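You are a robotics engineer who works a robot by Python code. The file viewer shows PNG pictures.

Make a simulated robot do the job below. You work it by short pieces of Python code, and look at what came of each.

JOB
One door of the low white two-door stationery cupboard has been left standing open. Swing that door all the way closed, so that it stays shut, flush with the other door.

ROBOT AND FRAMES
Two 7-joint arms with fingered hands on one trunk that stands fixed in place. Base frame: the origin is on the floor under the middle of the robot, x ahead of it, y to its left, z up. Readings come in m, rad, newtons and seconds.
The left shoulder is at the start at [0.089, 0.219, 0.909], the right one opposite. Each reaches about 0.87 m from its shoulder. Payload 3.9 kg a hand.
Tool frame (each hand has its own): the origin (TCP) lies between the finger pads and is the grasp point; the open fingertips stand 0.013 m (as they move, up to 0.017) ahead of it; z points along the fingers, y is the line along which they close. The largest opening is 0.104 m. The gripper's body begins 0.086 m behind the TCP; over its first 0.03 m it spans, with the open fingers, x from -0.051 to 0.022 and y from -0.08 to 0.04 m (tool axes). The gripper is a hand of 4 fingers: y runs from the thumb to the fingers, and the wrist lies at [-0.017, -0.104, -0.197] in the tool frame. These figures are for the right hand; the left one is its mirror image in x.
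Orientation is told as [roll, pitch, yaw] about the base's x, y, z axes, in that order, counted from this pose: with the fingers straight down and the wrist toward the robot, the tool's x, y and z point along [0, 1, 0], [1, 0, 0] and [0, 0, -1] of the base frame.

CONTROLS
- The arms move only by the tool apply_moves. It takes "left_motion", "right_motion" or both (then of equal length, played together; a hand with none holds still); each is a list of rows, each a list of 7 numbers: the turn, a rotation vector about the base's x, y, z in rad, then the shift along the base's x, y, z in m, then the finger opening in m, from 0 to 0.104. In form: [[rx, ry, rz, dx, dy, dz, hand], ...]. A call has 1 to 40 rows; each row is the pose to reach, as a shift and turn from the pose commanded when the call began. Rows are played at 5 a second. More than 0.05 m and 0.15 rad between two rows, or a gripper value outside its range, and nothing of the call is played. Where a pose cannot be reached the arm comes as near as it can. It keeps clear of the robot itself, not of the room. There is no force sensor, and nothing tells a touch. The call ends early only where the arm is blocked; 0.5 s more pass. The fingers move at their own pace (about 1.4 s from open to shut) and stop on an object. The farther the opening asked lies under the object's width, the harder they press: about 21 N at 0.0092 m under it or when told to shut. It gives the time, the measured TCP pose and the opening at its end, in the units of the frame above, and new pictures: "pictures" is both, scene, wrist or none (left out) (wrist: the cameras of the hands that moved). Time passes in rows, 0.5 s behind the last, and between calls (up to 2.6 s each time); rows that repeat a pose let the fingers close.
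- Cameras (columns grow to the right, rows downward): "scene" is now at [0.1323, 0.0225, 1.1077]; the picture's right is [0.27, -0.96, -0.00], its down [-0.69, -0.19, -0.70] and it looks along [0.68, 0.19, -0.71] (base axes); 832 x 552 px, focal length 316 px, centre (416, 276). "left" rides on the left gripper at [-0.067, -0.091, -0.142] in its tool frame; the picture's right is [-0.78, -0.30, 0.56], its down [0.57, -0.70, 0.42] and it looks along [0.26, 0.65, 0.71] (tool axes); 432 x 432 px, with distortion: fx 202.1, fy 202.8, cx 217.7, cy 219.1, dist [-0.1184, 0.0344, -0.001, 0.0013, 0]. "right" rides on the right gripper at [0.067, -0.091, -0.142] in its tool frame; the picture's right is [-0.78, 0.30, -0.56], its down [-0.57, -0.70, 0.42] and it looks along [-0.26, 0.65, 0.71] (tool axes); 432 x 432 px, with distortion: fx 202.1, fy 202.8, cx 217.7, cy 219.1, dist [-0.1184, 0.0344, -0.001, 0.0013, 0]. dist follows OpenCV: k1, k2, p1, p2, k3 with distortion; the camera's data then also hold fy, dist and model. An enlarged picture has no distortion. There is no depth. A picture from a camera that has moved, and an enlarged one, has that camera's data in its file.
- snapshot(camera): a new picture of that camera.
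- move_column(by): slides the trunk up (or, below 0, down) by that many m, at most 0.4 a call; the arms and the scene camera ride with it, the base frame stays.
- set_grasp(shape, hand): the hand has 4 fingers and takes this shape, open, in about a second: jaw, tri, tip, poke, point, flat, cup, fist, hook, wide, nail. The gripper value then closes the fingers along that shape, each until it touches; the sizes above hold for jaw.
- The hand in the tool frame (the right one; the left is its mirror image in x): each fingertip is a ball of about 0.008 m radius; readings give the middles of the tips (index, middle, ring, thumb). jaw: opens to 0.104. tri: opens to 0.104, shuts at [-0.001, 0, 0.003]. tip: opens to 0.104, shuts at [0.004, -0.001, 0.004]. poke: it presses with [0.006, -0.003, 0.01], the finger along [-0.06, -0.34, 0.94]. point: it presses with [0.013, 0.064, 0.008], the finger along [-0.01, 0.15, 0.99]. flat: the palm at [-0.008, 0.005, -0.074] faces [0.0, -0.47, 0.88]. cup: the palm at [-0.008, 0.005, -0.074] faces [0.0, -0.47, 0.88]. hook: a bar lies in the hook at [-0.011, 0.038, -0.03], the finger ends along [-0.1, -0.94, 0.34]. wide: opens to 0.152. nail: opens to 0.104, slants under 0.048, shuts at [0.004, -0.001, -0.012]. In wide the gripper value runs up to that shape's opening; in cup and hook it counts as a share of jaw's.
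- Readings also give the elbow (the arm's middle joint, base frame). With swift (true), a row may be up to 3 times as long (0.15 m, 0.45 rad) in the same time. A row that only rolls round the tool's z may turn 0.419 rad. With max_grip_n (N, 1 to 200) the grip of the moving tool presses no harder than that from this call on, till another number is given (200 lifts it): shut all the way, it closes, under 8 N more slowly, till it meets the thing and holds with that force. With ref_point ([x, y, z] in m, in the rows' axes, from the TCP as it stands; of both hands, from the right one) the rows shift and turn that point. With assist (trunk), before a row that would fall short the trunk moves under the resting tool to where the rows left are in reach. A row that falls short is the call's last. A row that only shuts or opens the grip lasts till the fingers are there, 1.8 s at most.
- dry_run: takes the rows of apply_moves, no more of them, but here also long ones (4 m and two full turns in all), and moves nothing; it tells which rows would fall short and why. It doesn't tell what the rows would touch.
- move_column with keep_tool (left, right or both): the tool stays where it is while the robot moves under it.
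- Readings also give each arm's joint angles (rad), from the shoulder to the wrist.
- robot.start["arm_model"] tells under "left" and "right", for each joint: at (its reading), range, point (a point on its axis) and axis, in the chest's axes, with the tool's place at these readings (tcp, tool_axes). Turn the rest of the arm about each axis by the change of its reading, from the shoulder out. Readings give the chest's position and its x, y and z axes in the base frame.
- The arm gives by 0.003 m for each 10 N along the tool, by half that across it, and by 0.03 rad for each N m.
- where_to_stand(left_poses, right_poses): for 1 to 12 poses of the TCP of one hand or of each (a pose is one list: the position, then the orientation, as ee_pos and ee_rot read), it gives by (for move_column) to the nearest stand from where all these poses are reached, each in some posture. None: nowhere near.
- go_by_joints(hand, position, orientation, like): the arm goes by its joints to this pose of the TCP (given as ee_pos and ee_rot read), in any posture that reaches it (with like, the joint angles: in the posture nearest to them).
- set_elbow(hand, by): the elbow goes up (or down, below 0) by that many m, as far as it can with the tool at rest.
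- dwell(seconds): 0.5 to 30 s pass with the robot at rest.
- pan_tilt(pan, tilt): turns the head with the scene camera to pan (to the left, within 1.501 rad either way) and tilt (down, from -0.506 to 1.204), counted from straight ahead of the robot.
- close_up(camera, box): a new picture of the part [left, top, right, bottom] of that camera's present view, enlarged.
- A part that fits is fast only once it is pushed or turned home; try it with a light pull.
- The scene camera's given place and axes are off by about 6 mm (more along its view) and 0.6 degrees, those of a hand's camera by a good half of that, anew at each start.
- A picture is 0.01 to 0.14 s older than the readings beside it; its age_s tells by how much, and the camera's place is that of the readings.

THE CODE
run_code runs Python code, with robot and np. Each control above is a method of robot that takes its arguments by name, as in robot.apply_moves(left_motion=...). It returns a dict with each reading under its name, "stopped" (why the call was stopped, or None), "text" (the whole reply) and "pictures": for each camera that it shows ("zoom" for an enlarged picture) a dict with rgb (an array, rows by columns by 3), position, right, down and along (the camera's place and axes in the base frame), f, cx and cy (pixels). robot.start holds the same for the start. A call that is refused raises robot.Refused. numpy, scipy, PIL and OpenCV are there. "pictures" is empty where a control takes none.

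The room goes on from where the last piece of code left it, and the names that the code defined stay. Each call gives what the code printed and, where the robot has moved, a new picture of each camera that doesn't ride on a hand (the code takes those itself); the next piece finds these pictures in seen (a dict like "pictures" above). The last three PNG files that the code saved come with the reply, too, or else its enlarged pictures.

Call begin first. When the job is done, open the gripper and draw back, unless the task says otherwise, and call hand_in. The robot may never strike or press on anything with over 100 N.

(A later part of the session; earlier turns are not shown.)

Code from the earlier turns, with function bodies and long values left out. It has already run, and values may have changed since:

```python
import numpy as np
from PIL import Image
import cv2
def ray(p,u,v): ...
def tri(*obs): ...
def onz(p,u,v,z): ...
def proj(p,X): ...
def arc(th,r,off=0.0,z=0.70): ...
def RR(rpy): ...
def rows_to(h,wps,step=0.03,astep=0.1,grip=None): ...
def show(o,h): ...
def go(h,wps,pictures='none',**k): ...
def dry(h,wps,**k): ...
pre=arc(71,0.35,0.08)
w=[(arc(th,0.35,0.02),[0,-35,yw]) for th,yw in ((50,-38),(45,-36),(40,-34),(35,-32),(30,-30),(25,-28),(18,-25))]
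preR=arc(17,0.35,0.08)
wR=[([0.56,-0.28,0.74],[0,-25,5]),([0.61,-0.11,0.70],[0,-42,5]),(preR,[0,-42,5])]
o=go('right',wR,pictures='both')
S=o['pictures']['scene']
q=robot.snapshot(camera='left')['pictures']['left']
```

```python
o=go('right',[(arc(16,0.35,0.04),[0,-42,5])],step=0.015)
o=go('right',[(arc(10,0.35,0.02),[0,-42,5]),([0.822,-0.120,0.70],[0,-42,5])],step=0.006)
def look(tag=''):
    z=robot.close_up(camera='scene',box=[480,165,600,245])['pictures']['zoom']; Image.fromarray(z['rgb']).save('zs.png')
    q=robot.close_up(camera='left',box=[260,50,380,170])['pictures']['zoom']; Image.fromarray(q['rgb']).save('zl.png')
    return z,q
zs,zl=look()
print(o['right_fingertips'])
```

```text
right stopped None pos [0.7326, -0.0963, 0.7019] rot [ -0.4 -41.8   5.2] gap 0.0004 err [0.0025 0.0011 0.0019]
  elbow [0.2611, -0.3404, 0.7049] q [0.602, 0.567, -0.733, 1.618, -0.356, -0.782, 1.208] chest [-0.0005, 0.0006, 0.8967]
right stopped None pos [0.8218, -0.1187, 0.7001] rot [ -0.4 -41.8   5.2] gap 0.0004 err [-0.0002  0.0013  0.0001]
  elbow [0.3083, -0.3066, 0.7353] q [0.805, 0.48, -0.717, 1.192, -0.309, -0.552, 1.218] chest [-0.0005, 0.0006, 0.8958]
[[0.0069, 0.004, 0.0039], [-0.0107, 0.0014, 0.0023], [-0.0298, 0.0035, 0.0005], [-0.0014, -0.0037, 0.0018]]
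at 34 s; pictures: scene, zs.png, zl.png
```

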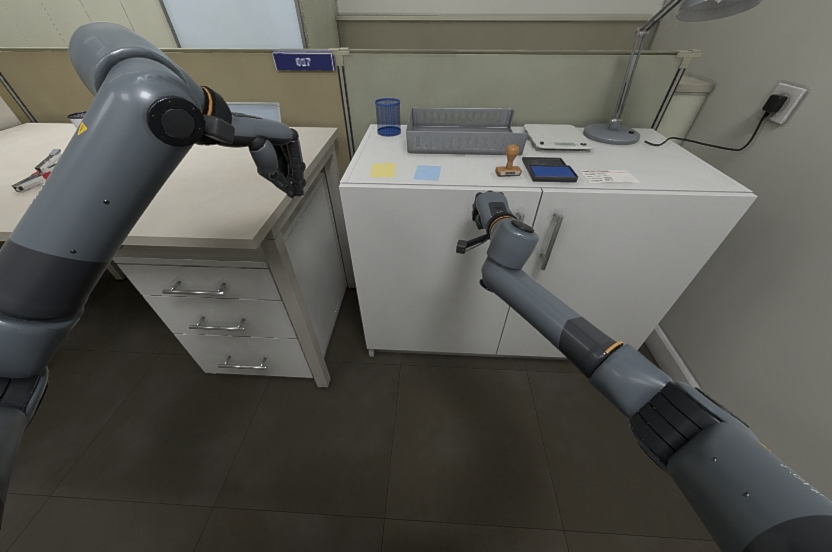

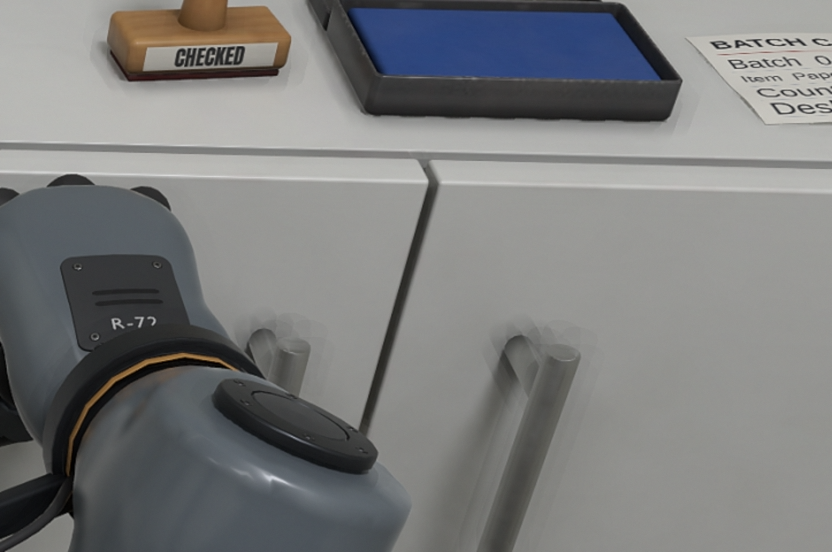

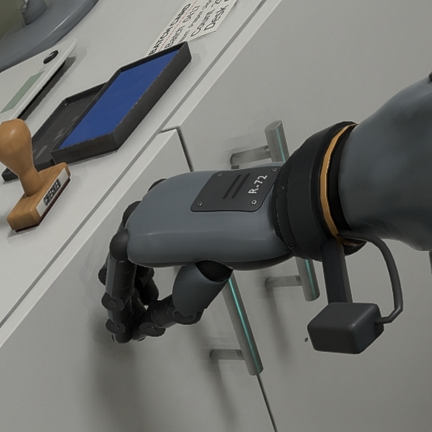

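```python
o=go('right',[([0.76,-0.125,0.70],[0,-42,5])],step=0.015)
o=go('right',[([0.62,-0.25,0.73],[0,-30,5]),([0.56,-0.36,0.78],[0,-10,0])],step=0.03)
robot.dwell(seconds=5)
zs=robot.close_up(camera='scene',box=[490,165,600,238])['pictures']['zoom']; Image.fromarray(zs['rgb']).save('zs.png')
zb=robot.close_up(camera='scene',box=[445,315,555,388])['pictures']['zoom']; Image.fromarray(zb['rgb']).save('zb.png')
zl=robot.close_up(camera='left',box=[280,55,352,127])['pictures']['zoom']; Image.fromarray(zl['rgb']).resize((864,864),Image.LANCZOS).save('zl.png')
```

```text
right stopped None pos [0.758, -0.1265, 0.7014] rot [ -0.4 -41.9   5. ] gap 0.0004 err [-0.002  -0.0015  0.0014]
  elbow [0.2663, -0.3454, 0.7162] q [0.635, 0.599, -0.71, 1.529, -0.311, -0.691, 1.206] chest [-0.0005, 0.0006, 0.8966]
right stopped None pos [0.5614, -0.3619, 0.7806] rot [  0.2 -10.2   0.2] gap 0.0004 err [ 0.0014 -0.0019  0.0006]
  elbow [0.0963, -0.5078, 0.946] q [-0.063, 1.728, 0.07, 2.19, 1.122, -0.85, 0.85] chest [-0.0005, -0.0004, 0.9003]
at 43 s; pictures: scene, zs.png, zb.png, zl.png
```

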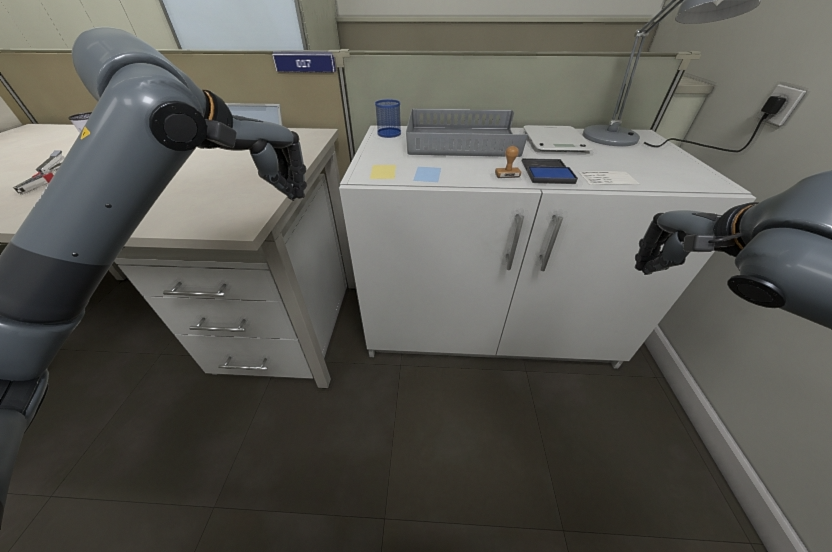

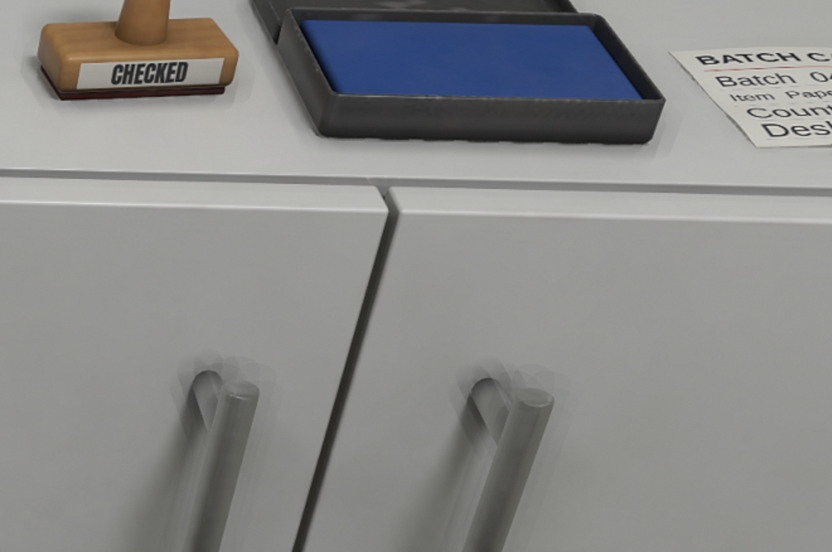

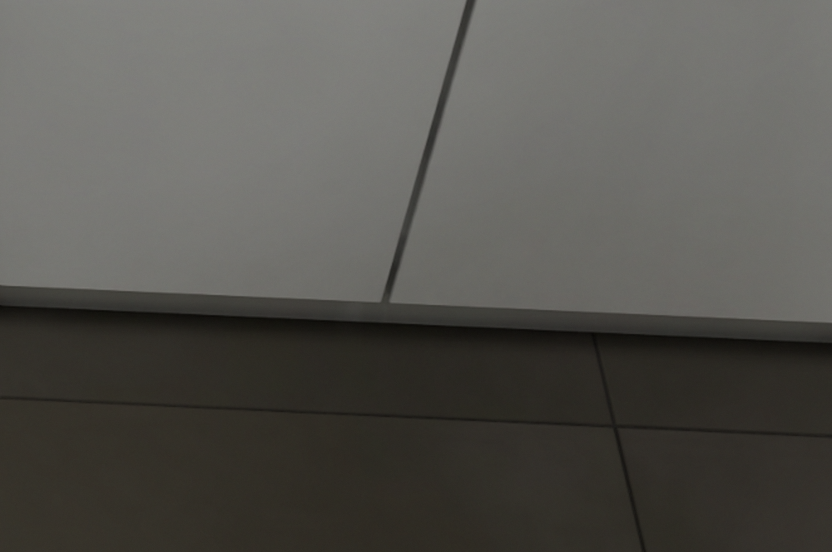

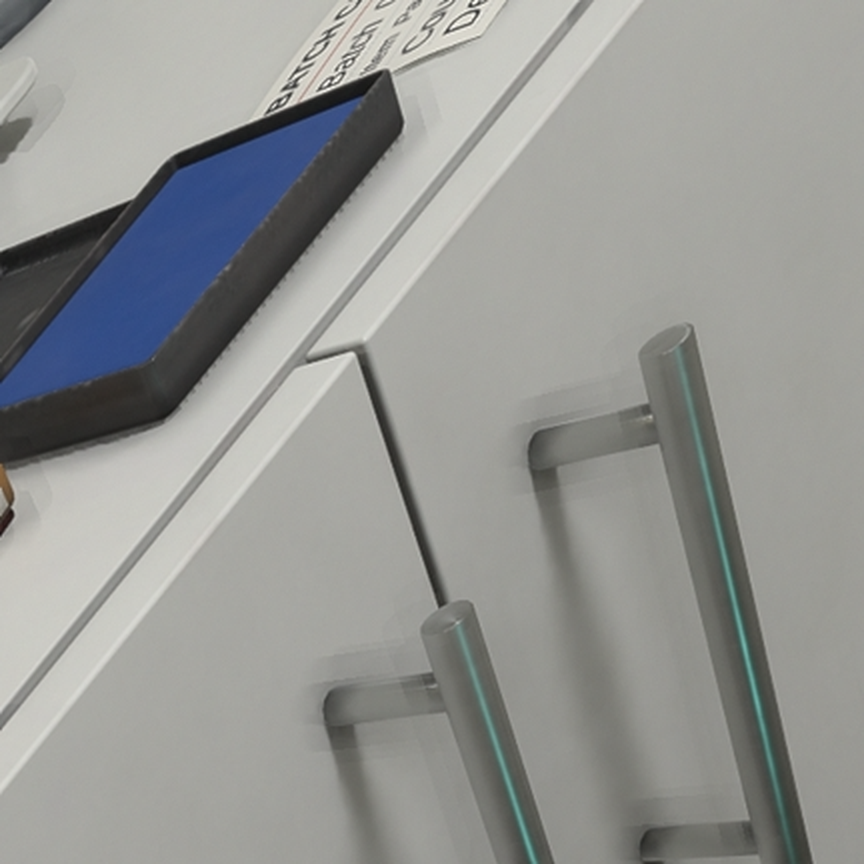

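```python
o=go('left',[([0.56,0.20,0.88],[0,-10,-25])],grip=0.104)
o=go('right',[([0.54,-0.36,0.78],[0,-10,0])],grip=0.104)
d=robot.dwell(seconds=8); print(d['left_finger_gap'],d['right_finger_gap'])
zs=robot.close_up(camera='scene',box=[490,165,600,238])['pictures']['zoom']; Image.fromarray(zs['rgb']).save('zs.png')
g=cv2.GaussianBlur(zs['rgb'].mean(2),(0,0),1.0)
def edge(us):
    out=[]
    for u in us:
        v0=int(202+u*0.0245); col=g[v0-10:v0+12,u-3:u+4].mean(1); k=np.argmin(np.gradient(col))
        out.append(onz(zs,u,v0-10+k,0.762))
    return np.array(out)
A=edge(range(100,370,10));B=edge(range(420,700,10))
fa=np.polyfit(A[:,1],A[:,0],1);fb=np.polyfit(B[:,1],B[:,0],1); y=(A[-1,1]+B[0,1])/2
print('step at seam mm',1000*(np.polyval(fa,y)-np.polyval(fb,y)),'angle diff deg',np.degrees(fa[0]-fb[0]))
```

```text
left stopped None pos [0.5627, 0.2006, 0.8799] rot [  0.1 -10.1 -24.9] gap 0.0954 err [ 0.0027  0.0006 -0.0001]
  elbow [0.2468, 0.447, 0.8143] q [0.698, 1.011, -0.115, 2.185, 1.143, -1.548, 0.459] chest [-0.0006, -0.0001, 0.9003]
right stopped None pos [0.5398, -0.362, 0.7802] rot [  0.  -10.3   0.1] gap 0.0937 err [-0.0002 -0.002   0.0002]
  elbow [0.0778, -0.5144, 0.916] q [-0.22, 1.611, 0.265, 2.255, 1.08, -0.944, 0.81] chest [-0.0005, -0.0002, 0.9004]
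0.1026 0.0945
step at seam mm 0.20388710816754418 angle diff deg -0.205229005143136
at 53 s; pictures: scene, zs.png
```

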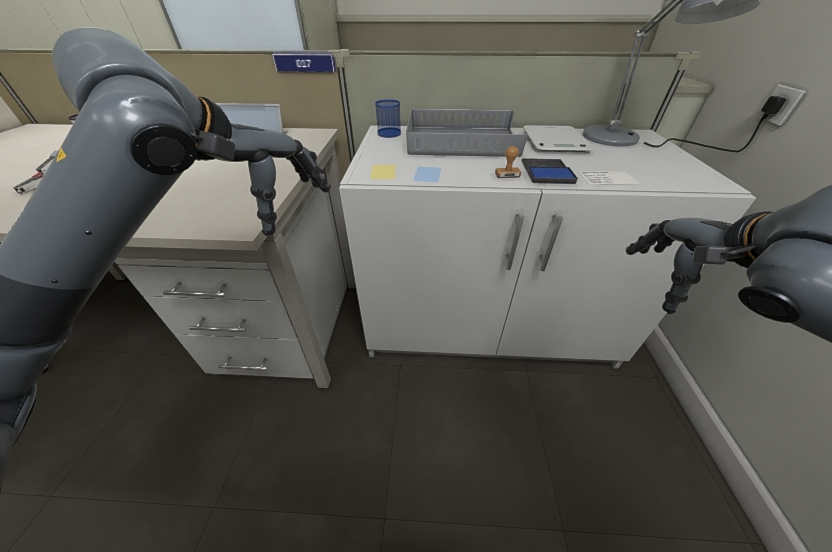

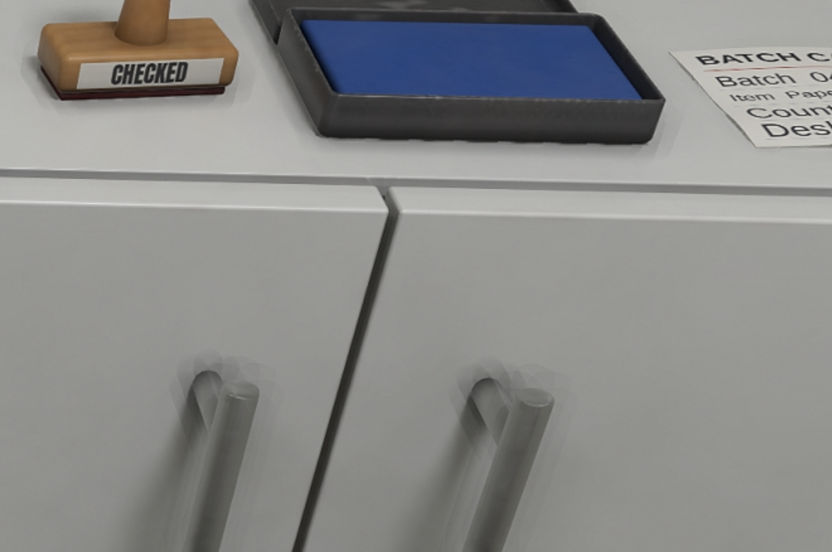

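Request:
hand_in()

```text
Handed in.
```

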